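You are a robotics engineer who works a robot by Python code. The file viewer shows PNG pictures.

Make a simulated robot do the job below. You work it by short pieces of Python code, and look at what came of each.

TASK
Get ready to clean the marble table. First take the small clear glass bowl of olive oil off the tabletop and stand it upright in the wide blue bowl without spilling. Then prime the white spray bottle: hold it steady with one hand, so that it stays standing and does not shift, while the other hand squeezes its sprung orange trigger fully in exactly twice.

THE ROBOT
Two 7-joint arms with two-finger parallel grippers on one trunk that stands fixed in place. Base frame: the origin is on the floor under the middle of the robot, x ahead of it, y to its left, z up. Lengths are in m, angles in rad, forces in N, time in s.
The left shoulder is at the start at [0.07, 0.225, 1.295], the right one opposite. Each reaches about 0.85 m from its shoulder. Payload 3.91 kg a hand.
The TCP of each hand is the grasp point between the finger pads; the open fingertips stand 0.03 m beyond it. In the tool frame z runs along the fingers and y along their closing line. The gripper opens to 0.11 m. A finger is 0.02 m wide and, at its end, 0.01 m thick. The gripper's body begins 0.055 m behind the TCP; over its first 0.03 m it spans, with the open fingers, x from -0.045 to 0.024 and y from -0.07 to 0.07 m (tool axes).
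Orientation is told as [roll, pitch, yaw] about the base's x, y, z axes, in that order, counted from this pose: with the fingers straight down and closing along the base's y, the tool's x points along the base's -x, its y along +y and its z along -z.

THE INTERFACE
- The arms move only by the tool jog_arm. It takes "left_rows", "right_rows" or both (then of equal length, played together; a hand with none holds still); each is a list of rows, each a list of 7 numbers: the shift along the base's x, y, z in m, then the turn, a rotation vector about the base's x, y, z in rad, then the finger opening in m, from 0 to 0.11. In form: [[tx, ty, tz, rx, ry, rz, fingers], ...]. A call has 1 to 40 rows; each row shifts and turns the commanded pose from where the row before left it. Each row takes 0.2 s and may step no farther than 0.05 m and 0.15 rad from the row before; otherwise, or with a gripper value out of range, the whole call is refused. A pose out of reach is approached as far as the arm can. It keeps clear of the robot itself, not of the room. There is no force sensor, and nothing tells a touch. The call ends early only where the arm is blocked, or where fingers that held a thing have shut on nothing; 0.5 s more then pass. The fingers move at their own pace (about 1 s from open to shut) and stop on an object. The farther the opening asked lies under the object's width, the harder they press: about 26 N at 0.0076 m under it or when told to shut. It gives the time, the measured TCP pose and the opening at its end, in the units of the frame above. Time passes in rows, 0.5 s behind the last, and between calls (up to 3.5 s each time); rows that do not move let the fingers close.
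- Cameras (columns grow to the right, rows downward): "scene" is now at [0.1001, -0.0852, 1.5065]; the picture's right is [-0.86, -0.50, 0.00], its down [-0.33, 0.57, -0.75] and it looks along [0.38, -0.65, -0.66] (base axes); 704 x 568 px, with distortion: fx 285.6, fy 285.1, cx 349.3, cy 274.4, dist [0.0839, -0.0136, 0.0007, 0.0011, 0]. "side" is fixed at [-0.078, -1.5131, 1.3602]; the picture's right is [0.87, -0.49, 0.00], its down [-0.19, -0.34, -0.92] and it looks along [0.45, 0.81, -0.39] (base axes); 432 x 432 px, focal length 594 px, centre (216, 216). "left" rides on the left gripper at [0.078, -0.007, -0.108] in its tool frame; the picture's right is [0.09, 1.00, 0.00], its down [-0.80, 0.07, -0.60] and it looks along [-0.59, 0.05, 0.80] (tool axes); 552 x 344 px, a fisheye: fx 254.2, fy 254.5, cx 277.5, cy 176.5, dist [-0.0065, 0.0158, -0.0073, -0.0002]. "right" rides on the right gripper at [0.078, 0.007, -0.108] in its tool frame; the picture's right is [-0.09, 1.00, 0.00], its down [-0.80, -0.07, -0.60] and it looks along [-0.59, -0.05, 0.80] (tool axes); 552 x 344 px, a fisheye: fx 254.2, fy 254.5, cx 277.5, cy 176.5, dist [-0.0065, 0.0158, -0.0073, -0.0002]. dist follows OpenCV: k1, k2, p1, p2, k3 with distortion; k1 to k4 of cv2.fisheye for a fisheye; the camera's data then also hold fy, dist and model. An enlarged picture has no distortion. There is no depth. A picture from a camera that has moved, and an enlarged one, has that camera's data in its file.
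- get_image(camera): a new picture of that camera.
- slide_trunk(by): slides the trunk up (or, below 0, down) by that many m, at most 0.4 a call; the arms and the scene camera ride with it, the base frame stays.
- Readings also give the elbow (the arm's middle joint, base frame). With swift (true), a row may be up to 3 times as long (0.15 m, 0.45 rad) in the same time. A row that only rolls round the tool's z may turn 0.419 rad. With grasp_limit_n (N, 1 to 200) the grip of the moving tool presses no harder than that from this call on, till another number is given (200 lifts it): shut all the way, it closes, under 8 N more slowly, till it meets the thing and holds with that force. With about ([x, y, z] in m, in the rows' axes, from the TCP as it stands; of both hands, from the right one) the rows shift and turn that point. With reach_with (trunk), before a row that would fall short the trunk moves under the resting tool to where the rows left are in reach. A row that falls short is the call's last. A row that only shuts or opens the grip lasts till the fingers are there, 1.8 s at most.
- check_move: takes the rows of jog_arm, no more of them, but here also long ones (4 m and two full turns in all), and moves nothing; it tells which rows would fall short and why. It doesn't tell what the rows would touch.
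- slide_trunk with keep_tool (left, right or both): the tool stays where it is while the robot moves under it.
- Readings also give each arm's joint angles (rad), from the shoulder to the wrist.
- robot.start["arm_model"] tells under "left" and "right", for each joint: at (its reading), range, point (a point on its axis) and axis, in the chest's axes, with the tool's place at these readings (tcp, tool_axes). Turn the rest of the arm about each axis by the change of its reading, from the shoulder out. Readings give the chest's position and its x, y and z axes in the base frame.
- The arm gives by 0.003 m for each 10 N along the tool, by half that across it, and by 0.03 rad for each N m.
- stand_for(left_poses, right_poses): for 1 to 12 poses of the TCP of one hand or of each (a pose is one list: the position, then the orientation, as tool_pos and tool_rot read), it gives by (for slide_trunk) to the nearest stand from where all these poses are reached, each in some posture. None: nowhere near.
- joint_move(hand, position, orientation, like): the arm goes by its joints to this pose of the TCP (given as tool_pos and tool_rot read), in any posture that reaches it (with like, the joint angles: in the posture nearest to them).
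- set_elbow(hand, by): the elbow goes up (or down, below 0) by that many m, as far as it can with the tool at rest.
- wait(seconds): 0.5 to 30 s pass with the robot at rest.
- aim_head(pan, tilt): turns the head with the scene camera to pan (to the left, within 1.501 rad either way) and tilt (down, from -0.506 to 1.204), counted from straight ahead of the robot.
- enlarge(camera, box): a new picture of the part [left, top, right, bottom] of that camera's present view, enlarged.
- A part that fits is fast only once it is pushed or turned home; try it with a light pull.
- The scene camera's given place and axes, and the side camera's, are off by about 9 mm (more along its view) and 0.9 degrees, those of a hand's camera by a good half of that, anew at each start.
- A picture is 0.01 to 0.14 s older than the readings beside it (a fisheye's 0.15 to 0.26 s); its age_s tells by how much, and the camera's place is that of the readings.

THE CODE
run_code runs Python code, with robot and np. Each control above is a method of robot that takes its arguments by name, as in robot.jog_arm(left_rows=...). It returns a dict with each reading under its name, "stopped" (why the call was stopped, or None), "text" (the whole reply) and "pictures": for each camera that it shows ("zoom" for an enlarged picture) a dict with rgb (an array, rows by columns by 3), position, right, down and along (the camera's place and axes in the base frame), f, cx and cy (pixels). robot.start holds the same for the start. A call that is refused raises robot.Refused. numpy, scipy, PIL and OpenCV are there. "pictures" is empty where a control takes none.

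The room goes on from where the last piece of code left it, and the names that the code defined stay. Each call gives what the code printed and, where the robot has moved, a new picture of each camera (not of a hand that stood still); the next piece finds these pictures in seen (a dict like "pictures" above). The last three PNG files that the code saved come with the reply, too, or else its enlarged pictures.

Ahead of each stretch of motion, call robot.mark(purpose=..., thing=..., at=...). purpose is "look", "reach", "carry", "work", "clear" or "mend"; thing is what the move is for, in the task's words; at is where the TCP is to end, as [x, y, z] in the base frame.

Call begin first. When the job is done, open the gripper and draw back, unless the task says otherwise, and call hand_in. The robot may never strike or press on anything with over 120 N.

Request:
begin()

```text
The code runs in /workdir/runs/start0.
clock: 0.0
left_tool_pos: [0.3711, -0.057, 0.9457]
left_tool_rot: [0.002, 0.002, 0.0]
left_opening: 0.1099
left_joint angles: [0.195, -0.066, -0.836, 1.815, 0.241, -2.004, 0.614]
left_elbow: [0.1418, 0.1869, 1.0044]
right_tool_pos: [0.1921, -0.5898, 1.0712]
right_tool_rot: [0.002, 0.0, -0.001]
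right_opening: 0.1102
right_joint angles: [0.761, 2.304, -1.164, 1.963, -1.138, 0.37, 1.424]
right_elbow: [-0.0518, -0.4598, 1.4372]
trunk travel left (down, up): [-0.79, 0.15]
chest position: [0.0028, -0.0033, 1.2959]
chest axes: [[1.0, 0.0, -0.0018], [0.0, 1.0, 0.0026], [0.0018, -0.0026, 1.0]]
head pan, tilt: [-1.042, 0.712]
at 0 s; pictures: scene, right, left, side
```

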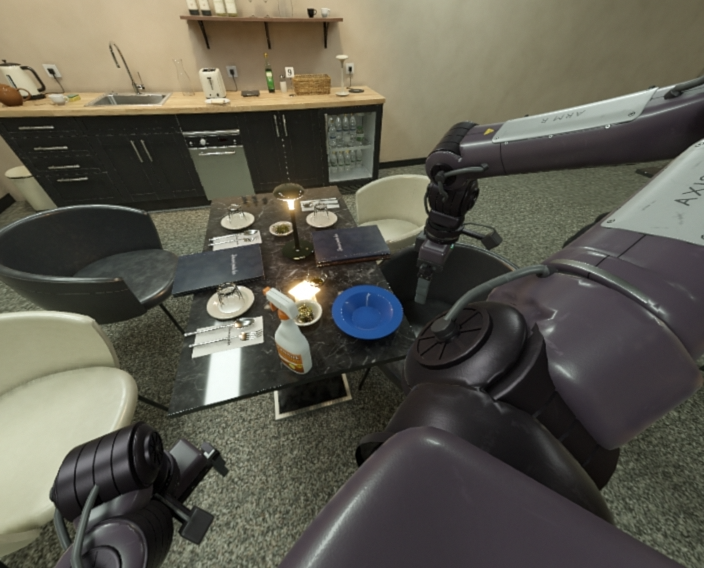

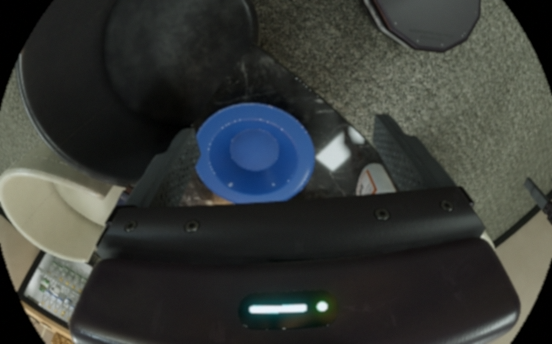

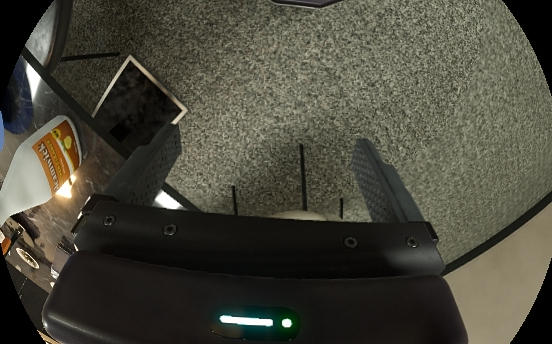

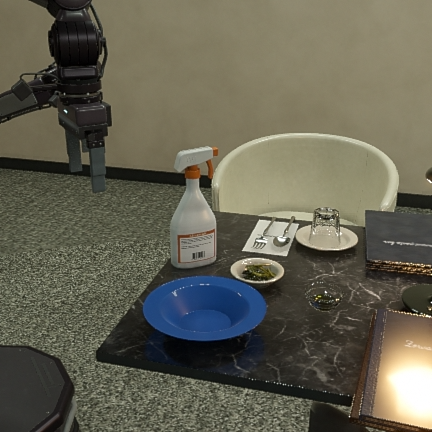

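```python
print(robot.start.keys())
print(robot.start['arm_model'])
for k,v in robot.start['pictures'].items():
    print(k,{a:b for a,b in v.items() if a!='rgb'})
from PIL import Image
def sv(p,name):
    Image.fromarray(np.asarray(p['rgb']).astype(np.uint8)).save(name)
z1=robot.enlarge(camera='scene',box=[250,250,410,390]); z2=robot.enlarge(camera='side',box=[130,130,360,360])
z3=robot.enlarge(camera='side',box=[160,135,240,215])
for z in (z1,z2,z3):
    print({a:b for a,b in z['pictures']['zoom'].items() if a!='rgb'}, z['pictures']['zoom']['rgb'].shape)
```

```text
dict_keys(['stopped', 'text', 'clock', 'left_tool_pos', 'left_tool_rot', 'left_opening', 'left_joint angles', 'left_elbow', 'right_tool_pos', 'right_tool_rot', 'right_opening', 'right_joint angles', 'right_elbow', 'trunk travel left (down, up)', 'chest position', 'chest axes', 'head pan, tilt', 'pictures', 'arm_model'])
{'left': {'at': [0.19478, -0.0672, -0.83584, 1.81462, 0.24016, -2.00416, 0.61488], 'range': [[-1.15192, 2.96706], [-0.40143, 2.56563], [-2.56563, 2.56563], [0.03491, 2.51327], [-1.46608, 1.46608], [-2.00713, 2.00713], [-3.00197, 3.00197]], 'point': [[0.0677, 0.1584, -0.0001], [0.0677, 0.2284, -0.0003], [0.0852, 0.2221, -0.0883], [0.1391, 0.1927, -0.2901], [0.3118, -0.012, -0.1907], [0.3673, -0.0512, -0.1589], [0.3675, -0.0514, -0.2139]], 'axis': [[0.0, -1.0, 0.0026], [0.9807, 0.0005, 0.1953], [-0.1949, 0.0696, 0.9783], [-0.7363, -0.6693, -0.099], [-0.3455, 0.2461, 0.9056], [-0.5768, -0.8169, 0.0019], [-0.0027, 0.0042, 1.0]], 'slides': [False, False, False, False, False, False, False], 'tcp': [0.3678, -0.052, -0.3489], 'tool_axes': [[-1.0, 0.0, -0.0027], [0.0, 1.0, -0.0042], [0.0027, -0.0042, -1.0]]}, 'right': {'at': [0.76114, 2.30331, -1.16431, 1.9628, -1.13795, 0.36984, 1.42367], 'range':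 [[-1.15192, 2.96706], [-0.40143, 2.56563], [-2.56563, 2.56563], [0.03491, 2.51327], [-1.46608, 1.46608], [-2.00713, 2.00713], [-3.00197, 3.00197]], 'point': [[0.0677, -0.1516, 0.0007], [0.0677, -0.2216, 0.0009], [0.0261, -0.2884, 0.0446], [-0.0558, -0.4566, 0.1421], [0.1913, -0.5561, 0.0389], [0.1875, -0.5832, -0.0309], [0.1877, -0.5834, -0.0859]], 'axis': [[0.0, -1.0, 0.0026], [-0.7229, -0.0018, -0.691], [-0.4621, -0.7423, 0.4853], [0.4608, 0.2666, 0.8465], [-0.1375, -0.9208, 0.3649], [0.9892, -0.1465, 0.0031], [0.0025, -0.0042, -1.0]], 'slides': [False, False, False, False, False, False, False], 'tcp': [0.188, -0.584, -0.2209], 'tool_axes': [[-1.0, 0.0, -0.0025], [0.0, 1.0, -0.0042], [0.0025, -0.0042, -1.0]]}}
scene {'position': array([ 0.1001, -0.0852,  1.5065]), 'right': array([-8.636e-01, -5.042e-01,  3.000e-04]), 'down': array([-0.331 ,  0.5666, -0.7546]), 'along': array([ 0.3803, -0.6517, -0.6562]), 'f': 285.6, 'cx': 349.3, 'cy': 274.4, 'fy': 285.1, 'dist': array([ 0.0839, -0.0136,  0.0007,  0.0011,  0.    ]), 'model': 'radial', 'age_s': 0.047}
right {'position': array([ 0.1124, -0.5825,  1.1782]), 'right': array([0.0877, 0.9961, 0.0015]), 'down': array([ 0.8009, -0.0713,  0.5945]), 'along': array([ 0.5923, -0.051 , -0.8041]), 'f': 254.2, 'cx': 277.5, 'cy': 176.5, 'fy': 254.5, 'dist': array([-0.0065,  0.0158, -0.0073, -0.0002]), 'model': 'fisheye', 'age_s': 0.19}
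left {'position': array([ 0.2908, -0.0642,  1.0544]), 'right': array([-8.800e-02,  9.961e-01,  9.000e-04]), 'down': array([0.802 , 0.0703, 0.5931]), 'along': array([ 0.5907,  0.0529, -0.8051]), 'f': 254.2, 'cx': 277.5, 'cy': 176.5, 'fy': 254.5, 'dist': array([-0.0065,  0.0158, -0.0073, -0.0002]), 'model': 'fisheye', 'age_s': 0.244}
side {'position': array([-0.078 , -1.5131,  1.3602]), 'right': array([ 0.8743, -0.4853,  0.    ]), 'down': array([-0.1873, -0.3375, -0.9225]), 'along': array([ 0.4477,  0.8066, -0.386 ]), 'f': 593.5, 'cx': 216.0, 'cy': 216.0, 'age_s': 0.041}
{'position': array([ 0.1001, -0.0852,  1.5065]), 'right': array([-8.636e-01, -5.042e-01,  3.000e-04]), 'down': array([-0.331 ,  0.5666, -0.7546]), 'along': array([ 0.3803, -0.6517, -0.6562]), 'f': 1173.4, 'cx': 430.0, 'cy': 100.2, 'age_s': 0.047} (570, 704, 3)
{'position': array([-0.078 , -1.5131,  1.3602]), 'right': array([ 0.8743, -0.4853,  0.    ]), 'down': array([-0.1873, -0.3375, -0.9225]), 'along': array([ 0.4477,  0.8066, -0.386 ]), 'f': 1114.7, 'cx': 161.5, 'cy': 161.5, 'age_s': 0.041} (432, 432, 3)
{'position': array([-0.078 , -1.5131,  1.3602]), 'right': array([ 0.8743, -0.4853,  0.    ]), 'down': array([-0.1873, -0.3375, -0.9225]), 'along': array([ 0.4477,  0.8066, -0.386 ]), 'f': 3204.7, 'cx': 302.4, 'cy': 437.4, 'age_s': 0.041} (432, 432, 3)
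at 0 s; pictures: 002_zoom.png, 003_zoom.png, 004_zoom.png
```

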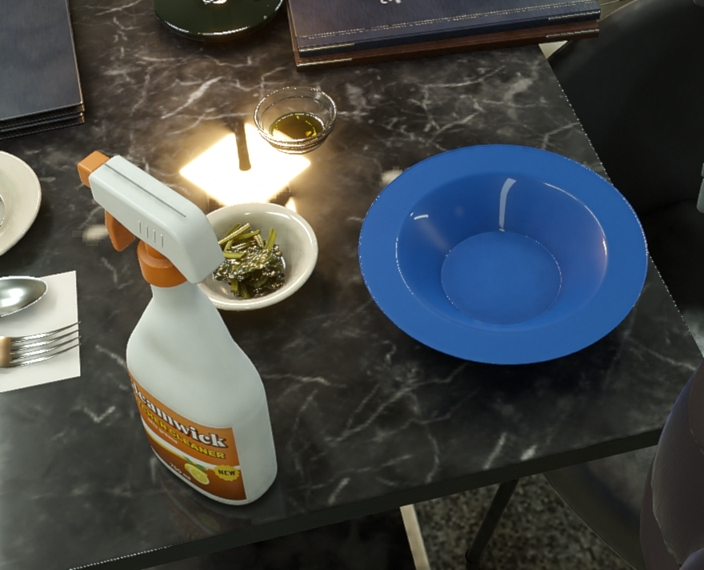

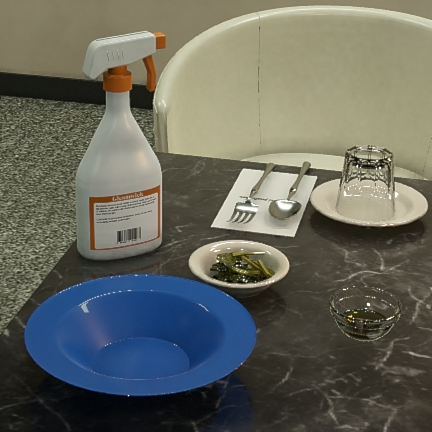

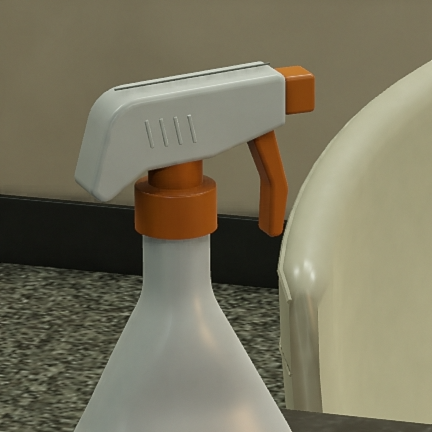

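```python
import cv2
from scipy.spatial.transform import Rotation as Rot
from scipy.optimize import least_squares
def ray(p,u,v):
    f=p['f']; fy=p.get('fy',f)
    if 'dist' in p and p.get('model') is not None:
        K=np.array([[f,0,p['cx']],[0,fy,p['cy']],[0,0,1.]])
        pts=np.array([[[u,v]]],float)
        if p['model']=='fisheye': x,y=cv2.fisheye.undistortPoints(pts,K,np.array(p['dist'],float))[0,0]
        else: x,y=cv2.undistortPoints(pts,K,np.array(p['dist'],float))[0,0]
    else: x,y=(u-p['cx'])/f,(v-p['cy'])/fy
    d=x*np.array(p['right'])+y*np.array(p['down'])+np.array(p['along'])
    return np.array(p['position']),d/np.linalg.norm(d)
def proj(p,X):
    X=np.atleast_2d(X)-np.array(p['position'])
    c=np.stack([X@np.array(p['right']),X@np.array(p['down']),X@np.array(p['along'])],1)
    f=p['f']; fy=p.get('fy',f)
    K=np.array([[f,0,p['cx']],[0,fy,p['cy']],[0,0,1.]])
    if 'dist' in p and p.get('model') is not None:
        if p['model']=='fisheye': return cv2.fisheye.projectPoints(c[None],np.zeros(3),np.zeros(3),K,np.array(p['dist'],float))[0].reshape(-1,2)
        return cv2.projectPoints(c,np.zeros(3),np.zeros(3),K,np.array(p['dist'],float))[0].reshape(-1,2)
    return np.stack([f*c[:,0]/c[:,2]+p['cx'],fy*c[:,1]/c[:,2]+p['cy']],1)
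def tri(*rs):
    A=np.zeros((3,3));b=np.zeros(3)
    for o,d in rs:
        M=np.eye(3)-np.outer(d,d);A+=M;b+=M@o
    X=np.linalg.solve(A,b)
    return X,[float(np.linalg.norm(np.cross(X-o,d))) for o,d in rs]
def onz(r,z):
    o,d=r; return o+d*(z-o[2])/d[2]
np.set_printoptions(precision=4,suppress=True)
S0=robot.start['pictures']
Z1,Z2,Z3=[z['pictures']['zoom'] for z in (z1,z2,z3)]
def enl(cam,box): return robot.enlarge(camera=cam,box=box)['pictures']['zoom']
Z4=enl('scene',[296,262,338,298]); Z5=enl('side',[294,264,354,324]); Z6=enl('scene',[255,280,315,330])
```

```text
at 0 s; pictures: 005_zoom.png, 006_zoom.png, 007_zoom.png
```

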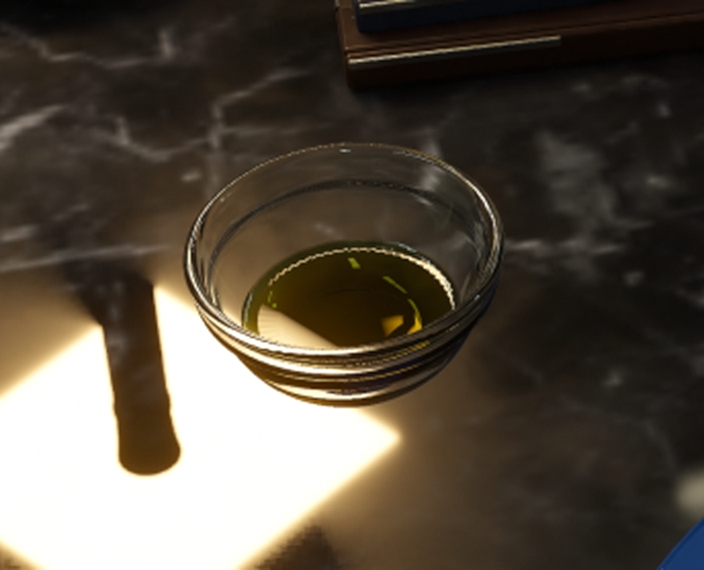

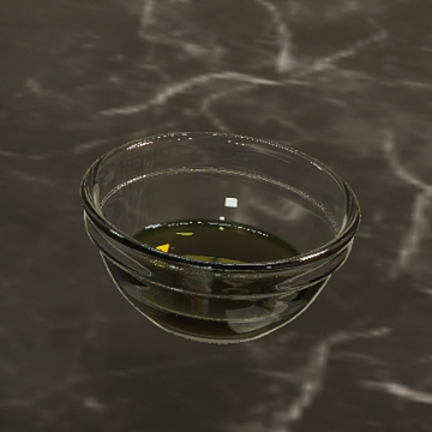

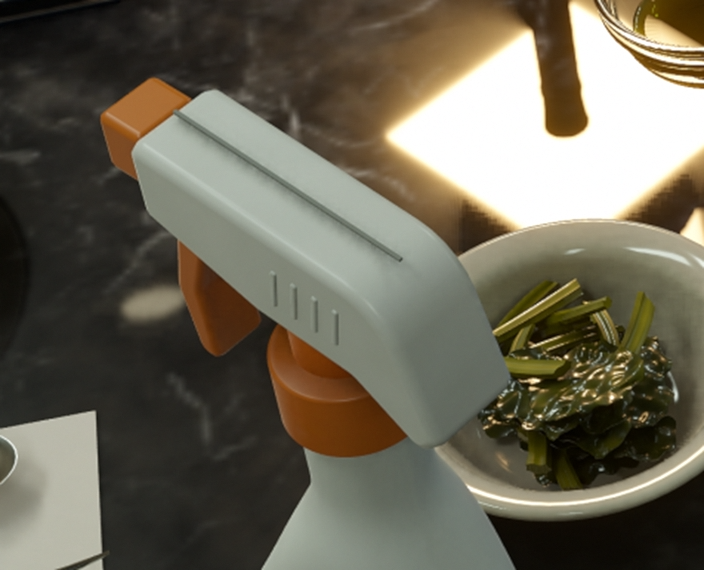

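```python
print('line front',tri(ray(Z6,175,112),ray(Z3,265,64)))
print('line back',tri(ray(Z6,401,260),ray(Z3,115,89)))
print('glass rim',tri(ray(Z4,343,251),ray(Z5,220,200)))
print('blue bottom',tri(ray(Z1,501,277),ray(Z2,141,360)))
print('blue rim',tri(ray(Z1,503,254),ray(Z2,141,334)))
print('greens rim',tri(ray(Z1,252,255),ray(Z2,239,263)))
print('napkin corner',tri(ray(Z1,79,377),ray(Z2,211,226)),tri(ray(Z1,75,271),ray(Z2,295,237)))
print('table corner', tri(ray(S0['side'],96,350),ray(S0['right'],256,46)))
def fitc(views,x0):
    def res(x):
        r=[]
        for p,pts in views:
            for u,v in pts:
                P=onz(ray(p,u,v),x[2]); r.append(np.hypot(*(P[:2]-x[:2]))-x[3])
        return r
    s=least_squares(res,x0); return s.x,np.abs(s.fun).max()
g4=[(183,262),(504,245),(345,142),(340,364),(230,174),(460,174),(220,325),(470,315)]
g5=[(80,190),(361,210),(200,131),(240,271),(120,148),(310,155),(120,243),(330,253)]
print(fitc([(Z4,g4),(Z5,g5)],[.5,-.75,.78,.04]))
b1=[(359,252),(648,255),(495,144),(505,364),(400,177),(600,175),(400,327),(610,325)]
b2=[(24,334),(257,332),(140,274),(140,396)]
print(fitc([(Z1,b1),(Z2,b2)],[.4,-.7,.8,.1]))
Z7=enl('scene',[395,235,465,315]); Z8=enl('side',[40,100,140,200]); Z9=enl('right',[170,20,420,220])
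```

```text
line front (array([ 0.5175, -0.4224,  1.0096]), [0.009332921867135031, 0.009332921867134589])
line back (array([ 0.4525, -0.417 ,  1.0054]), [0.007540275957563742, 0.007540275957563761])
glass rim (array([ 0.6122, -0.7238,  0.7755]), [0.00848070979102642, 0.008480709791026322])
blue bottom (array([ 0.3698, -0.6711,  0.7482]), [0.0040659336459338375, 0.00406593364593378])
blue rim (array([ 0.3697, -0.6708,  0.7779]), [0.0035039679356303655, 0.003503967935630575])
greens rim (array([ 0.5508, -0.5717,  0.7669]), [0.005988349469760975, 0.005988349469760933])
napkin corner (array([ 0.6077, -0.4206,  0.7371]), [0.00780321814678194, 0.007803218146781852]) (array([ 0.6841, -0.4986,  0.7382]), [0.008863710002817467, 0.008863710002817587])
table corner (array([ 0.1661, -0.6241,  0.7225]), [0.0011602617165841335, 0.001160261716584101])
(array([ 0.6135, -0.7293,  0.7738,  0.0397]), np.float64(0.012706230952197431))
(array([ 0.3723, -0.6761,  0.7851,  0.1166]), np.float64(0.01038483441185968))
at 0 s; pictures: 008_zoom.png, 009_zoom.png, 010_zoom.png
```

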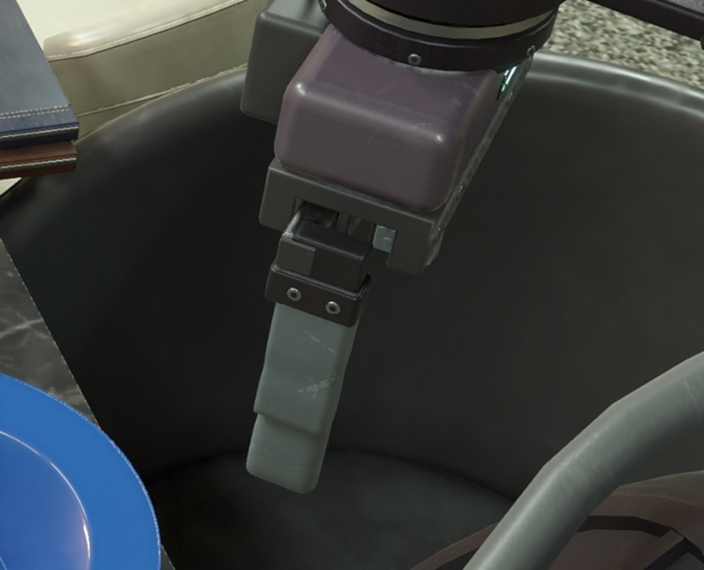

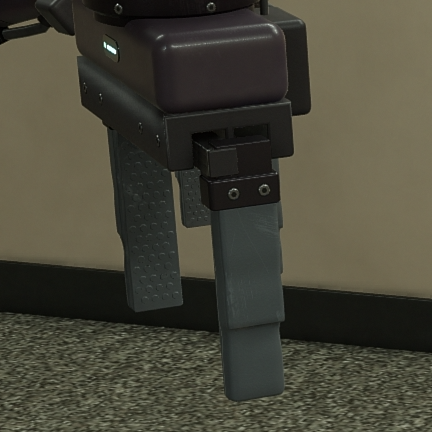

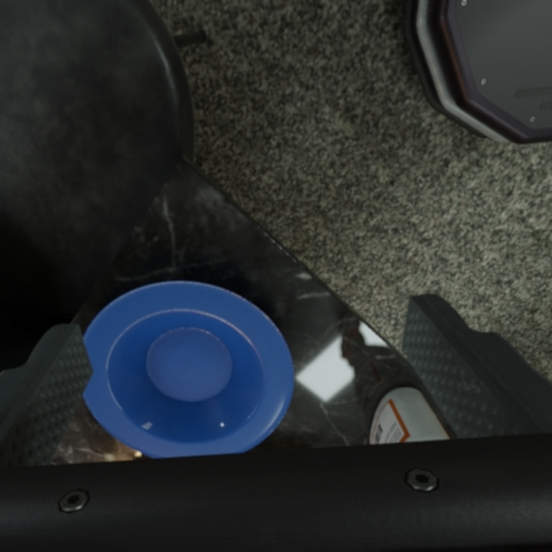

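```python
T=np.array(robot.start['right_tool_pos'])
print(proj(Z7,T+[0,0.063,-0.03]),'obs (281,484)')
print(proj(Z8,T+[0,-0.063,-0.03]),'obs (256,399)')
print(proj(Z8,T+[0,0.055,-0.03]),'obs (158,309)')
TL=np.array(robot.start['left_tool_pos'])
print(proj(Z8,TL+[0,0.055,-0.03]),proj(Z8,TL+[0,-0.063,-0.03]))
print(proj(Z9,T+[0,0.055,-0.03]),proj(Z9,T+[0,-0.055,-0.03]))
Z10=enl('scene',[160,420,250,500]); print(proj(Z10,TL+[0,-0.055,-0.03]))
Z11=enl('left',[0,60,190,280]); Z12=enl('scene',[150,170,430,430])
```

```text
[[246.9122 509.006 ]] obs (281,484)
[[264.6153 373.5581]] obs (256,399)
[[168.1799 286.4849]] obs (158,309)
[[211.4921 204.5995]] [[274.6984 253.9734]]
[[381.9847 351.4108]] [[ 78.3144 374.8358]]
[[455.5434 394.3067]]
at 0 s; pictures: 011_zoom.png, 012_zoom.png, 013_zoom.png
```

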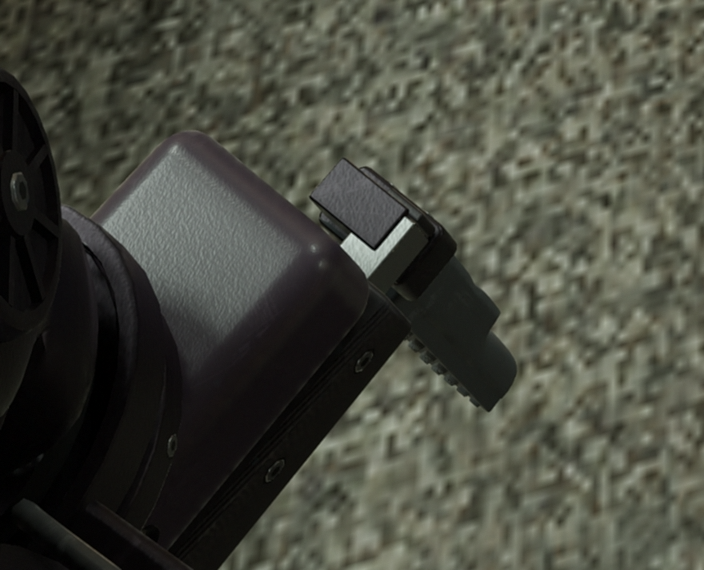

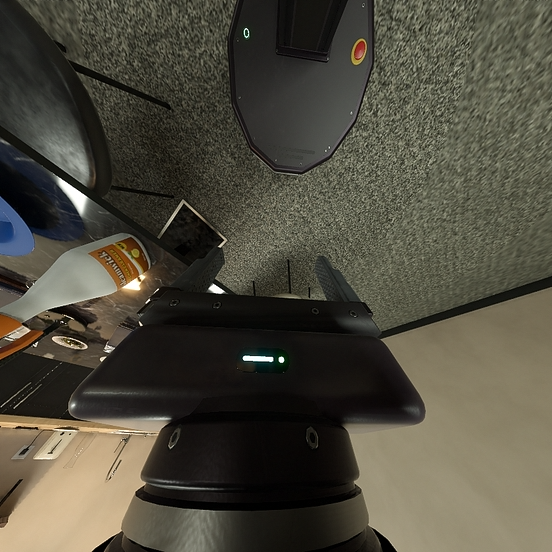

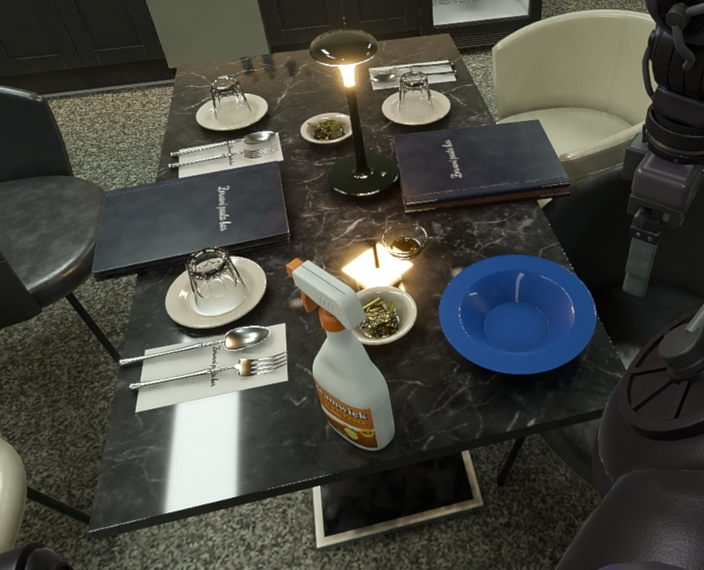

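```python
print(proj(Z9,T+[-0.01,0.055,-0.03]),proj(Z9,T+[-0.01,-0.055,-0.03]), Z9['f'])
print(proj(Z10,TL+[-0.01,-0.055,-0.03]),Z10['f'],Z7['f'],Z8['f'])
print(proj(S0['left'],TL+[-0.01,-0.055,-0.03]),proj(S0['left'],TL+[-0.01,0.055,-0.03]))
print(proj(S0['right'],T+[-0.01,-0.055,-0.03]),proj(S0['right'],T+[-0.01,0.055,-0.03]))
Z13=enl('side',[230,190,432,392]); Z14=enl('side',[85,255,285,400]); Z15=enl('side',[140,140,275,275])
```

```text
[[385.5011 325.5612]] [[ 70.0707 350.8215]] 437.1
[[485.2561 419.2411]] 2145.8 2037.2 2563.7
[[191.1541 129.6205]] [[363.8091 143.0983]]
[[189.4999 143.264 ]] [[363.9706 129.4634]]
at 0 s; pictures: 014_zoom.png, 015_zoom.png, 016_zoom.png
```

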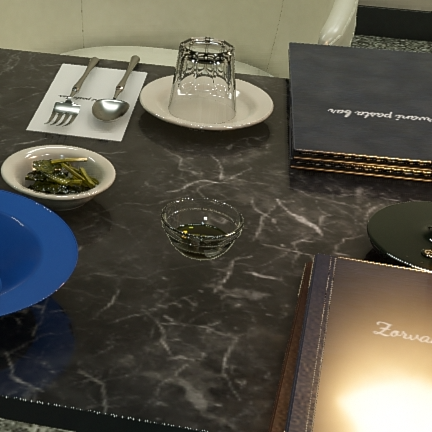

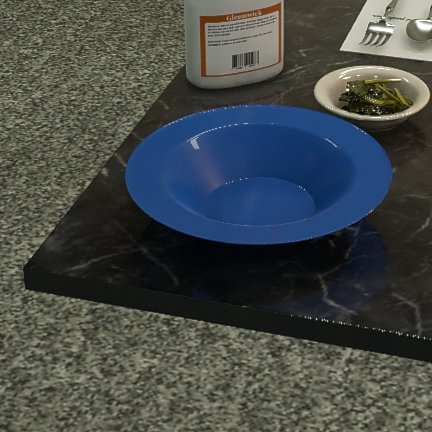

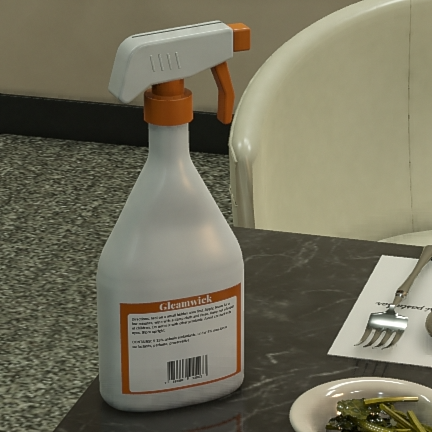

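```python
CAM={'scene':0,'side':1,'right':2,'left':3}
def corr(p,cam,c=None):
    c=(CC if c is None else c)[CAM[cam]]
    R=np.stack([p['right'],p['down'],p['along']],1)
    q=dict(p); q['position']=np.array(p['position'])+R@c[:3]
    R2=R@Rot.from_rotvec(c[3:]).as_matrix()
    q['right'],q['down'],q['along']=R2.T
    return q
known=[(Z7,'scene',T+[0,0.063,-0.03],(281,484),0.002),(Z10,'scene',TL+[-0.01,-0.055,-0.03],(490,412),0.0015),
 (Z8,'side',T+[0,-0.063,-0.03],(256,399),0.002),(Z8,'side',T+[0,0.055,-0.03],(158,309),0.0015),(Z8,'side',TL+[-0.01,0.055,-0.03],(186,227),0.0015),
 (Z9,'right',T+[-0.01,0.055,-0.03],(412,296),0.0012),(Z9,'right',T+[-0.01,-0.055,-0.03],(78,324),0.0012),
 (S0['left'],'left',TL+[-0.01,-0.055,-0.03],(178,124),0.0012),(S0['left'],'left',TL+[-0.01,0.055,-0.03],(357,139),0.0012)]
feats={'lf':[(Z6,'scene',175,112),(Z3,'side',265,64)],
'lb':[(Z6,'scene',401,260),(Z3,'side',115,89)],
'glass':[(Z4,'scene',343,251),(Z5,'side',220,199)],
'nap1':[(Z1,'scene',79,377),(Z13,'side',26,129)],
'nap2':[(Z1,'scene',75,271),(Z13,'side',121,141)],
'nap3':[(Z12,'scene',136,411),(Z13,'side',62,64)],
'corner':[(Z14,'side',24,267),(Z9,'right',183,158)],
'menu':[(Z12,'scene',289,229),(Z13,'side',293,149)],
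'menu2':[(Z12,'scene',93,272),(Z13,'side',290,43)],
'bluebot':[(Z1,'scene',501,277),(Z9,'right',188.5,364)],
'base':[(Z12,'scene',318,547),(S0['left'],'left',187,111)],
'base2':[(Z12,'scene',484,505),(S0['left'],'left',130,55)],
}
circ={'blue':[(Z1,'scene',b1[:4]),(Z14,'side',[(125,176),(392,170),(258,104),(260,244)]),(Z9,'right',[(293,378),(180,281),(250,303),(270,435),(110,303)])]}
def ba():
    names=list(feats)
    X0=[tri(*[ray(p,u,v) for p,c,u,v in feats[n]])[0] for n in names]
    def res(x):
        c=x[:24].reshape(4,6); r=[]
        for i in range(4):
            s=1 if i<2 else .6
            r+=list(c[i,:3]/(np.array([.006,.006,.009])*s))+list(c[i,3:]/(.011*s))
        for p,cam,X,(u,v),sg in known:
            o,d=ray(corr(p,cam,c),u,v); r+=list(np.cross(X-o,d)/sg)
        for j,n in enumerate(names):
            X=x[24+3*j:27+3*j]
            for p,cam,u,v in feats[n]:
                o,d=ray(corr(p,cam,c),u,v); r+=list(np.cross(X-o,d)/max(0.0007,np.linalg.norm(X-o)*1.5/p['f']))
        zs=[x[24+3*names.index(n)+2] for n in names if n in TABLE]
        r+=list((np.array(zs)-np.mean(zs))/0.001)
        return np.array(r)
    s=least_squares(res,np.r_[np.zeros(24),np.ravel(X0)],loss='soft_l1',f_scale=2)
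    c=s.x[:24].reshape(4,6); print(c, 'cost',s.cost)
    for j,n in enumerate(names): print(n,s.x[24+3*j:27+3*j],np.round(tri(*[ray(corr(p,cam,c),u,v) for p,cam,u,v in feats[n]])[1],4))
    for p,cam,X,(u,v),sg in known:
        o,d=ray(corr(p,cam,c),u,v); print(cam,round(np.linalg.norm(np.cross(X-o,d)),4),end='; ')
    return c
TABLE=['nap1','nap2','nap3','corner']
CC=ba()
print()
print(fitc([(corr(Z4,'scene'),g4),(corr(Z5,'side'),g5)],[.5,-.75,.78,.04]))
print(fitc([(corr(p,c),pts) for p,c,pts in circ['blue']],[.4,-.7,.8,.1]))
```

```text
[[-0.0032  0.0029  0.0147 -0.0111 -0.0055 -0.0021]
 [-0.0004 -0.003   0.0005  0.0057  0.0038  0.002 ]
 [-0.0047  0.0071  0.0065 -0.0066 -0.0048 -0.0014]
 [ 0.0058  0.0023  0.0056  0.0015  0.0032  0.0004]] cost 11.546905202920776
lf [ 0.5206 -0.4142  1.0111] [0.0004 0.0004]
lb [ 0.4558 -0.4081  1.0077] [0.0004 0.0004]
glass [ 0.6191 -0.7115  0.7715] [0.0003 0.0003]
nap1 [ 0.6112 -0.4112  0.7385] [0.0004 0.0004]
nap2 [ 0.6878 -0.4881  0.7384] [0.0002 0.0002]
nap3 [ 0.7523 -0.2706  0.7384] [0.0005 0.0005]
corner [ 0.1696 -0.6342  0.7382] [0.0005 0.0005]
menu [ 0.8051 -0.6331  0.7641] [0.0024 0.0024]
menu2 [ 1.0138 -0.3991  0.7606] [0.0002 0.0002]
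bluebot [ 0.3765 -0.6593  0.7423] [0.001 0.001]
base [ 0.7157 -0.4179  0.0315] [0.0014 0.0014]
base2 [ 0.4581 -0.7082 -0.0214] [0.0009 0.0009]
scene 0.0004; scene 0.0004; side 0.0007; side 0.0003; side 0.0002; right 0.0006; right 0.0004; left 0.0009; left 0.0004; 
(array([ 0.6191, -0.7118,  0.7717,  0.0386]), np.float64(0.0015510982769550569))
(array([ 0.3769, -0.6585,  0.7847,  0.1154]), np.float64(0.0013842690177280348))
at 0 s; pictures: none, as the robot has not moved
```

```python
c3=corr(Z3,'side');c6=corr(Z6,'scene');c15=corr(Z15,'side');c1=corr(Z1,'scene')
print('nozzle top front -y',tri(ray(c6,155,76),ray(c3,315,75)))
print('nozzle top front +y',tri(ray(c6,100,117),ray(c3,301,65)))
print('trigger bottom',tri(ray(c6,240,338),ray(c3,271,232)))
print('collar top centre',tri(ray(c6,335,352),ray(c3,175,184)))
lf=np.array([0.5206,-0.4142,1.0111]);lb=np.array([0.4558,-0.4081,1.0077])
a=lf-lb;a[2]=0;a/=np.linalg.norm(a);n=np.array([-a[1],a[0],0]);print(a,np.degrees(np.arctan2(a[1],a[0])))
def onp(r,off=0):
    o,d=r;t=(off-(o-lb)@n)/(d@n);P=o+t*d;return np.r_[P,(P-lb)@a]
for nm,u,v,off in [('collar top c',175,184,0),('collar bot c',176,228,0),('neck bot c',177,288,0),('trig bot front',283,234,-.006),('trig bot back',272,237,-.006),('trig knee front',287,186,-.006),('trig top front',274,131,-.006),('head back low',100,202,-.014),('head back top',115,105,-.014),('head front bot',286,123,-.014),('nozzle',315,108,-.009),('headunder',148,170,-.014)]:
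    print(nm,onp(ray(c3,u,v),off))
D=(np.array([.47,-.41,.94])-c3['position'])@c3['along']
print('collar dia',82/c3['f']*D,'neck',67/c3['f']*D)
for nm,u,v,off in [('base c',172,390,0),('shoulder',170,265,0),('label l',120,304,-.028),('label r',243,287,-.028)]: print(nm,onp(ray(c15,u,v),off))
D=(np.array([.47,-.41,.8])-c15['position'])@c15['along'];print('apparent width',147/c15['f']*D)
Z16=enl('scene',[255,300,335,380]); Z17=enl('left',[10,100,100,230])
```

```text
nozzle top front -y (array([ 0.5373, -0.4243,  1.006 ]), [0.0004219063050186741, 0.0004219063050183565])
nozzle top front +y (array([ 0.5392, -0.4091,  1.006 ]), [0.0006994370420378585, 0.0006994370420380012])
trigger bottom (array([ 0.5212, -0.4157,  0.9393]), [0.0007926244488872326, 0.0007926244488872568])
collar top centre (array([ 0.4817, -0.4081,  0.9644]), [0.0002839094384891568, 0.0002839094384891431])
[ 0.9956 -0.0937  0.    ] -5.377736521117017
collar top c [ 0.4807 -0.4104  0.9654  0.025 ]
collar bot c [ 0.4808 -0.4105  0.9467  0.0252]
neck bot c [ 0.4809 -0.4105  0.9209  0.0252]
trig bot front [ 0.5248 -0.4206  0.9398  0.0698]
trig bot back [ 0.5199 -0.4202  0.9392  0.0649]
trig knee front [ 0.5266 -0.4208  0.9602  0.0717]
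trig top front [ 0.5209 -0.4203  0.9842  0.066 ]
head back low [ 0.4421 -0.4209  0.967  -0.0124]
head back top [ 0.4494 -0.4216  1.0058 -0.0051]
head front bot [ 0.522  -0.4284  0.9896  0.0678]
nozzle [ 0.5374 -0.4248  0.9927  0.0828]
headunder [ 0.4626 -0.4228  0.9775  0.0081]
collar dia 0.033187645932476285 neck 0.02711673509116965
base c [ 0.4803 -0.4104  0.7399  0.0246]
shoulder [ 0.4803 -0.4104  0.8384  0.0247]
label l [ 0.4296 -0.4338  0.8285 -0.0236]
label r [ 0.5215 -0.4424  0.8248  0.0686]
apparent width 0.10452230944231776
at 0 s; pictures: 017_zoom.png, 018_zoom.png
```

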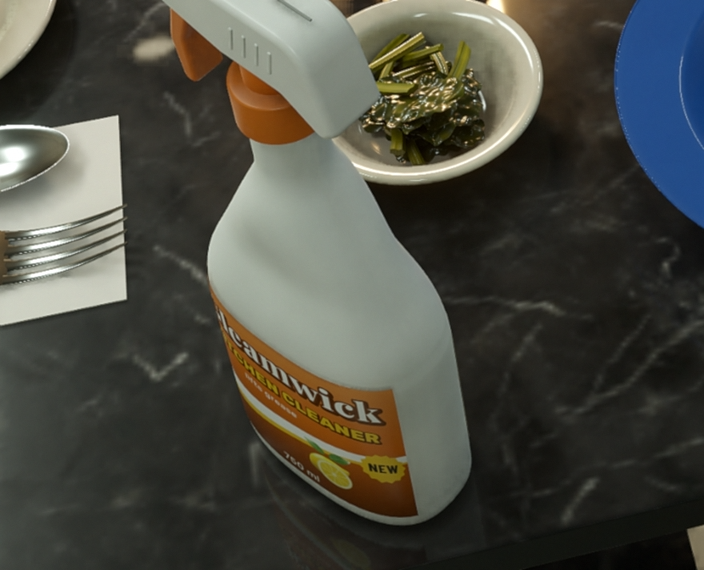

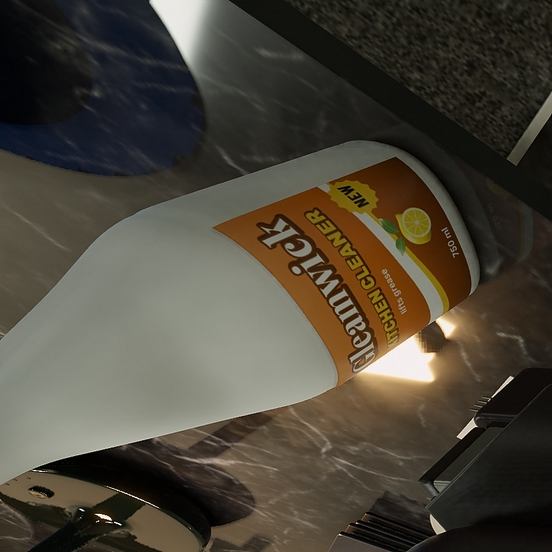

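```python
AM=robot.start['arm_model']
R0=np.diag([-1.,1,-1])
def RM(rpy): return Rot.from_euler('xyz',rpy).as_matrix()@R0
def RPY(R): return Rot.from_matrix(R@R0.T).as_euler('xyz')
def ori(tilt,yaw): return [0,-np.radians(tilt),np.radians(yaw)]
def fk(h,q,chest):
    m=AM[h];R=np.eye(3);t=np.zeros(3);pts=[]
    for i in range(7):
        p=np.array(m['point'][i]);ax=np.array(m['axis'][i]);pts.append(R@p+t)
        Ri=Rot.from_rotvec(ax/np.linalg.norm(ax)*(q[i]-m['at'][i])).as_matrix()
        t=t+R@(p-Ri@p);R=R@Ri
    pts.append(R@np.array(m['tcp'])+t)
    return np.array(pts)+chest,R@np.array(m['tool_axes']).T
G=np.array([0.6191,-0.7118,0.7717]);B=np.array([0.3768,-0.6588,0.7847]);A=np.array([0.4807,-0.4104,0.738])
c12=corr(Z12,'scene');c13=corr(Z13,'side')
print('menu corner',onz(ray(corr(Z4,'scene'),348,85),.738),onz(ray(c12,570,194),.738),'lamp',onz(ray(c12,364,174),.745),'greens',onz(ray(c1,252,255),.768))
print('table corner2',onz(ray(c12,88,530),.738))
cs=corr(S0['scene'],'scene')
print('cream chair seat front',onz(ray(cs,137,390),.47),onz(ray(cs,100,440),.47),'arm',onz(ray(cs,100,328),.68))
print('dark chair',onz(ray(cs,380,270),.68),onz(ray(cs,465,248),.76),onz(ray(cs,515,270),.76))
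def pose_g(t,y,C,back=0.018):
    R=RM(ori(t,y));return list(C-R[:,2]*back)+ori(t,y)
for t in (25,30,35,40,45):
  for y in (-40,-25):
    r=robot.stand_for(right_poses=[pose_g(t,y,G-[0,0,.005])]);print(t,y,r['text'][:200].replace('\n',' '))
for t in (60,70,75,80,89):
    r=robot.stand_for(left_poses=[pose_g(t,-95.4,A+a*.015+[0,0,.206],.012)]);print('L',t,r['text'][:200].replace('\n',' '))
    r=robot.stand_for(right_poses=[pose_g(t,-5.4,A+[0,0,.075],.015)]);print('R',t,r['text'][:200].replace('\n',' '))
```

```text
menu corner [ 0.6787 -0.793   0.738 ] [ 0.4433 -1.0026  0.738 ] lamp [ 0.8154 -0.8468  0.745 ] greens [ 0.5528 -0.558   0.768 ]
table corner2 [ 0.6663 -0.1382  0.738 ]
cream chair seat front [ 1.0355 -0.1559  0.47  ] [ 0.9729 -0.0095  0.47  ] arm [ 1.1677 -0.2119  0.68  ]
dark chair [ 0.4744 -0.972   0.68  ] [ 0.1919 -1.1967  0.76  ] [-0.0044 -1.1457  0.76  ]
25 -40 by: None
25 -25 by: None
30 -40 by: None
30 -25 by: None
35 -40 by: -0.3
35 -25 by: -0.3
40 -40 by: -0.3
40 -25 by: -0.3
45 -40 by: -0.3
45 -25 by: -0.3
L 60 by: None
R 60 by: 0.0
L 70 by: None
R 70 by: 0.0
L 75 by: None
R 75 by: 0.0
L 80 by: -0.3
R 80 by: 0.0
L 89 by: -0.3
R 89 by: -0.1
at 0 s; pictures: scene, side
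```

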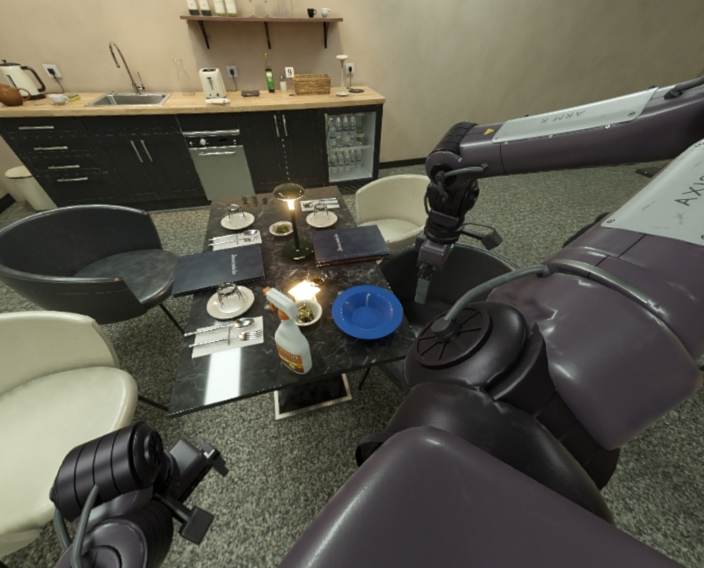

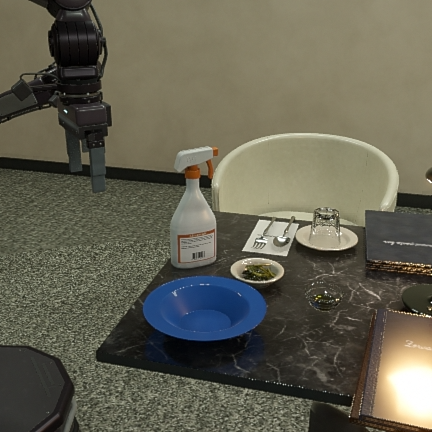

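```python
CH0=np.array(robot.start['chest position'])
def ik(h,P,R,chest,q0,w=0.003,mid=0.0):
    lo,hi=np.array(AM[h]['range']).T
    def res(q):
        pts,Rq=fk(h,q,chest)
        return np.r_[pts[-1]-P,0.3*Rot.from_matrix(Rq@R.T).as_rotvec(),w*(q-q0),mid*((q-(lo+hi)/2)/((hi-lo)/2))**3]
    s=least_squares(res,np.clip(q0,lo+1e-4,hi-1e-4),bounds=(lo,hi),max_nfev=60)
    return s.x,np.linalg.norm(s.fun[:6])
def sols(h,pose,dz,N=14):
    lo,hi=np.array(AM[h]['range']).T;rng=np.random.default_rng(0);out=[]
    ch=CH0+[0,0,dz]
    for i in range(N):
        q,e=ik(h,np.array(pose[:3]),RM(pose[3:]),ch,rng.uniform(lo,hi),w=0.0005)
        if e<1e-3: out.append((fk(h,q,ch)[0][3],q,min((q-lo).min(),(hi-q).min())))
    out.sort(key=lambda x:x[0][2])
    for e,q,m in out: print('   elbow',np.round(e,3),np.round(q,2),round(m,2))
for nm,h,p in [('pick','right',pose_g(40,-35,G-[0,0,.005])),('place','right',pose_g(40,-35,B-[0,0,.012])),('hold','right',pose_g(75,-5.4,A+[0,0,.075],.015)),('sq','left',pose_g(88,-95.4,A+a*.015+[0,0,.206],.012))]:
    print(nm);sols(h,p,-0.28)
```

```text
pick
   elbow [ 0.216 -0.46   0.899] [ 0.78  0.9   0.07  0.78 -0.79 -0.84  0.9 ] 0.68
   elbow [ 0.21  -0.479  0.937] [ 0.93  1.04 -0.4   0.73 -0.88 -0.59  1.23] 0.58
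   elbow [ 0.209 -0.482  0.947] [ 0.99  1.06 -0.54  0.73 -0.89 -0.52  1.31] 0.58
   elbow [ 0.343 -0.346  0.975] [ 1.4   0.35  1.39  0.73  0.89 -0.5  -1.74] 0.58
   elbow [ 0.32  -0.381  1.078] [ 1.86  0.5   2.32  0.86  0.56  0.16 -2.65] 0.25
   elbow [ 0.24  -0.464  1.086] [-1.08  2.21  0.2   0.91 -0.33  0.26  2.53] 0.07
   elbow [ 0.296 -0.406  1.099] [-1.15  2.53 -0.52  0.92  0.29  0.27 -3.  ] 0.0
   elbow [ 0.296 -0.406  1.099] [-1.15  2.53 -0.52  0.92  0.29  0.27 -3.  ] 0.0
place
   elbow [ 0.027 -0.441  0.813] [-0.26  0.74  1.08  1.75 -1.47 -0.81  1.43] 0.0
   elbow [ 0.359 -0.296  0.971] [ 1.41  0.17  1.5   1.75  1.47 -0.81 -2.78] 0.0
   elbow [-0.035 -0.498  1.086] [ 1.02  2.07 -1.37  1.88 -0.6  -0.18  2.04] 0.5
   elbow [ 0.347 -0.313  1.096] [ 1.86  0.23  1.79  1.82  1.13 -0.48 -3.  ] 0.0
   elbow [ 0.022 -0.478  1.172] [ 0.36  2.2  -1.08  1.91 -0.25 -0.09  2.29] 0.37
   elbow [ 0.272 -0.359  1.195] [ 2.32  0.41  2.02  1.87  0.75 -0.24  3.  ] 0.0
   elbow [ 0.102 -0.444  1.221] [-0.1   2.38 -1.    1.91  0.1  -0.07  2.54] 0.19
   elbow [ 0.118 -0.437  1.225] [ 2.97  0.73  2.15  1.91  0.16 -0.08  2.58] 0.0
hold
   elbow [ 0.066 -0.194  0.718] [-0.06 -0.16  0.93  2.26 -1.05 -0.62  0.44] 0.24
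   elbow [-0.032 -0.506  0.99 ] [ 1.71  1.98 -2.29  2.3   0.31 -0.41  1.22] 0.21
   elbow [ 0.029 -0.518  1.07 ] [ 0.69  1.86 -1.48  2.29  0.6  -0.47  1.38] 0.22
   elbow [ 0.345 -0.119  1.079] [ 1.85 -0.4   2.46  2.29 -0.57 -1.57 -1.78] 0.0
   elbow [ 0.085 -0.507  1.119] [-0.03  1.97 -0.93  2.28  0.8  -0.52  1.5 ] 0.24
   elbow [ 0.122 -0.493  1.143] [-0.29  2.08 -0.77  2.27  0.93 -0.57  1.57] 0.25
sq
   elbow [0.331 0.091 0.95 ] [ 1.29 -0.4  -1.16  0.71 -0.5   0.45  0.91] 0.0
   elbow [0.335 0.096 0.954] [ 1.32 -0.38 -1.25  0.73 -0.42  0.48  1.01] 0.02
   elbow [0.344 0.103 0.996] [ 1.51 -0.35 -1.78  0.77  0.19  0.52  1.66] 0.05
at 0 s; pictures: none, as the robot has not moved
```

```python
def longrows(start,poses,op=0.11):
    P=np.array(start[:3]);R=RM(start[3:]);rows=[]
    for p in poses:
        P2=np.array(p[:3]);R2=RM(p[3:]);rows.append([float(x) for x in np.r_[P2-P,Rot.from_matrix(R2@R.T).as_rotvec(),op]]);P,R=P2,R2
    return rows
def sh(p,d): return list(np.array(p[:3])+d)+list(p[3:])
stR=list(robot.start['right_tool_pos'])+list(robot.start['right_tool_rot']);stL=list(robot.start['left_tool_pos'])+list(robot.start['left_tool_rot'])
for dz in (0.26,0.30):
  for t,y in ((40,-35),(40,-42),(36,-42)):
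    Gc=G-[0,0,.005];Bc=B-[0,0,.012];H=A+[0,0,.075]
    ps=[pose_g(t,y,Gc,.1),pose_g(t,y,Gc),pose_g(t,y,Gc+[0,0,.075]),pose_g(t,y,Bc+[0,0,.07]),pose_g(t,y,Bc),pose_g(t,y,Bc,.13),pose_g(75,-5.4,H,.14),pose_g(75,-5.4,H,.015)]
    r=robot.check_move(right_rows=longrows(stR,[sh(p,[0,0,dz]) for p in ps]));print(dz,t,y,r['text'][:600])
  for t,y in ((88,-95.4),(88,-90)):
    C=A+a*.015+[0,0,.206]
    ps=[pose_g(t,y,C,.09),pose_g(t,y,C,.012)]
    r=robot.check_move(left_rows=longrows(stL,[sh(p,[0,0,dz]) for p in ps]));print('L',dz,t,y,r['text'][:600])
```

```text
0.26 40 -35 right hand would fall short: row 7 (row 7: joint 4, 5 at its end (1 is at the shoulder); short by 0.048 m and 0.175 rad; another posture of the arm reaches the last pose; with reach_with the robot looks for a place from which the rows are in reach)
0.26 40 -42 right hand would fall short: row 7, 8 (row 7: joint 4, 5 at its end (1 is at the shoulder); short by 0.059 m and 0.244 rad; another posture of the arm reaches the last pose; with reach_with the robot looks for a place from which the rows are in reach)
0.26 36 -42 right hand would fall short: row 7 (row 7: joint 2, 4 at its end (1 is at the shoulder); short by 0.082 m and 0.349 rad; another posture of the arm reaches the last pose; with reach_with the robot looks for a place from which the rows are in reach)
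L 0.26 88 -95.4 left hand would fall short: row 1, 2 (row 1: the arm would meet the robot's body; short by 0.341 m and 1.85 rad; another posture of the arm reaches the last pose; with reach_with the robot looks for a place from which the rows are in reach)
L 0.26 88 -90 left hand would fall short: row 1, 2 (row 1: the arm would meet the robot's body; short by 0.336 m and 1.78 rad; another posture of the arm reaches the last pose; with reach_with the robot looks for a place from which the rows are in reach)
0.3 40 -35 right hand would fall short: row 7, 8 (row 7: joint 2, 4 at its end (1 is at the shoulder); short by 0.107 m and 0.384 rad; another posture of the arm reaches the last pose; with reach_with the robot looks for a place from which the rows are in reach)
0.3 40 -42 right hand would fall short: row 7, 8 (row 7: joint 2, 4 at its end (1 is at the shoulder); short by 0.11 m and 0.454 rad; another posture of the arm reaches the last pose; with reach_with the robot looks for a place from which the rows are in reach)
0.3 36 -42 right hand would fall short: row 7, 8 (row 7: joint 2, 4 at its end (1 is at the shoulder); short by 0.092 m and 0.401 rad; another posture of the arm reaches the last pose; with reach_with the robot looks for a place from which the rows are in reach)
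L 0.3 88 -95.4 left hand would fall short: row 1, 2 (row 1: the arm would meet the robot's body; short by 0.372 m and 1.885 rad; another posture of the arm reaches the last pose; with reach_with the robot looks for a place from which the rows are in reach)
L 0.3 88 -90 left hand would fall short: row 1, 2 (row 1: the arm would meet the robot's body; short by 0.357 m and 1.763 rad; another posture of the arm reaches the last pose; with reach_with the robot looks for a place from which the rows are in reach)
at 0 s; pictures: scene, side
```

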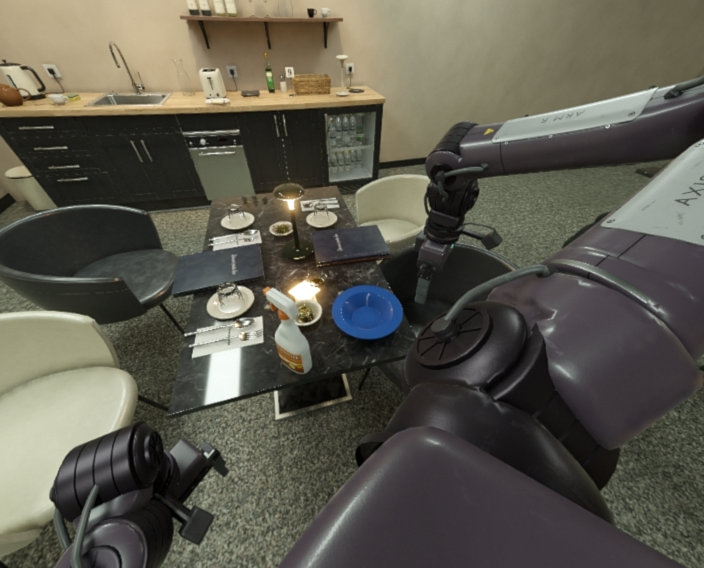

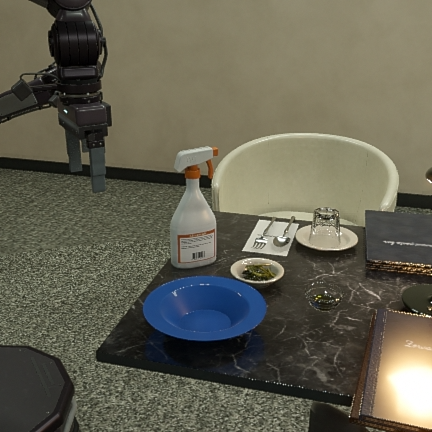

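```python
import time
C=A+a*.015+[0,0,.206]
t0=time.time()
for dz in (0.26,0.30,0.34):
  for t,y in ((88,-95.4),(88,-88)):
    for via in ([0.55,-0.08,0.80]+ori(50,-25),[0.56,-0.15,0.90]+ori(75,-50),[0.56,-0.05,0.90]+ori(75,-20)):
        ps=[via,pose_g(t,y,C,.09),pose_g(t,y,C,.015)]
        r=robot.check_move(left_rows=longrows(stL,[sh(p,[0,0,dz]) for p in ps]));print('L',dz,t,y,np.round(via,2),r['text'][:170])
print(time.time()-t0, r.keys())
```

```text
L 0.26 88 -95.4 [ 0.55 -0.08  0.8   0.   -0.87 -0.44] left hand would fall short: row 2 (row 2: the arm would meet the robot's body; short by 0.22 m and 1.047 rad; another posture of the arm reaches the last pose; with reach
L 0.26 88 -95.4 [ 0.56 -0.15  0.9   0.   -1.31 -0.87] left hand would fall short: row 1 (row 1: the arm would meet the robot's body; short by 0.13 m and 0.663 rad; another posture of the arm reaches the last pose; with reach
L 0.26 88 -95.4 [ 0.56 -0.05  0.9   0.   -1.31 -0.35] left hand would fall short: row 3 (row 3: the arm would meet the robot's body; short by 0.012 m and 0.0 rad; another posture of the arm reaches the last pose; with reach_
L 0.26 88 -88 [ 0.55 -0.08  0.8   0.   -0.87 -0.44] left hand would fall short: row 2 (row 2: the arm would meet the robot's body; short by 0.213 m and 0.925 rad; another posture of the arm reaches the last pose; with reac
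L 0.26 88 -88 [ 0.56 -0.15  0.9   0.   -1.31 -0.87] left hand would fall short: row 1 (row 1: the arm would meet the robot's body; short by 0.13 m and 0.663 rad; another posture of the arm reaches the last pose; with reach
L 0.26 88 -88 [ 0.56 -0.05  0.9   0.   -1.31 -0.35] every row is in reach
L 0.3 88 -95.4 [ 0.55 -0.08  0.8   0.   -0.87 -0.44] left hand would fall short: row 2 (row 2: the arm would meet the robot's body; short by 0.263 m and 1.257 rad; another posture of the arm reaches the last pose; with reac
L 0.3 88 -95.4 [ 0.56 -0.15  0.9   0.   -1.31 -0.87] left hand would fall short: row 1, 2, 3 (row 1: the arm would meet the robot's body; short by 0.16 m and 0.75 rad; another posture of the arm reaches the last pose; with 
L 0.3 88 -95.4 [ 0.56 -0.05  0.9   0.   -1.31 -0.35] left hand would fall short: row 3 (row 3: the arm would meet the robot's body; short by 0.034 m and 0.0 rad; another posture of the arm reaches the last pose; with reach_
L 0.3 88 -88 [ 0.55 -0.08  0.8   0.   -0.87 -0.44] left hand would fall short: row 2 (row 2: the arm would meet the robot's body; short by 0.261 m and 1.134 rad; another posture of the arm reaches the last pose; with reac
L 0.3 88 -88 [ 0.56 -0.15  0.9   0.   -1.31 -0.87] left hand would fall short: row 1, 2, 3 (row 1: the arm would meet the robot's body; short by 0.16 m and 0.75 rad; another posture of the arm reaches the last pose; with 
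L 0.3 88 -88 [ 0.56 -0.05  0.9   0.   -1.31 -0.35] left hand would fall short: row 3 (row 3: the arm would meet the robot's body; short by 0.012 m and 0.0 rad; another posture of the arm reaches the last pose; with reach_
L 0.34 88 -95.4 [ 0.55 -0.08  0.8   0.   -0.87 -0.44] left hand would fall short: row 2 (row 2: the arm would meet the robot's body; short by 0.273 m and 1.309 rad; another posture of the arm reaches the last pose; with reac
L 0.34 88 -95.4 [ 0.56 -0.15  0.9   0.   -1.31 -0.87] left hand would fall short: row 1, 2, 3 (row 1: the arm would meet the robot's body; short by 0.196 m and 0.838 rad; another posture of the arm reaches the last pose; wit
L 0.34 88 -95.4 [ 0.56 -0.05  0.9   0.   -1.31 -0.35] left hand would fall short: row 3 (row 3: the arm would meet the robot's body; short by 0.035 m and 0.0 rad; another posture of the arm reaches the last pose; with reach_
L 0.34 88 -88 [ 0.55 -0.08  0.8   0.   -0.87 -0.44] left hand would fall short: row 2 (row 2: the arm would meet the robot's body; short by 0.273 m and 1.187 rad; another posture of the arm reaches the last pose; with reac
L 0.34 88 -88 [ 0.56 -0.15  0.9   0.   -1.31 -0.87] left hand would fall short: row 1, 2, 3 (row 1: the arm would meet the robot's body; short by 0.196 m and 0.838 rad; another posture of the arm reaches the last pose; wit
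L 0.34 88 -88 [ 0.56 -0.05  0.9   0.   -1.31 -0.35] left hand would fall short: row 3 (row 3: the arm would meet the robot's body; short by 0.025 m and 0.0 rad; another posture of the arm reaches the last pose; with reach_
8.049458742141724 dict_keys(['stopped', 'text', 'left hand would fall short', 'pictures'])
at 0 s; pictures: scene, side
```

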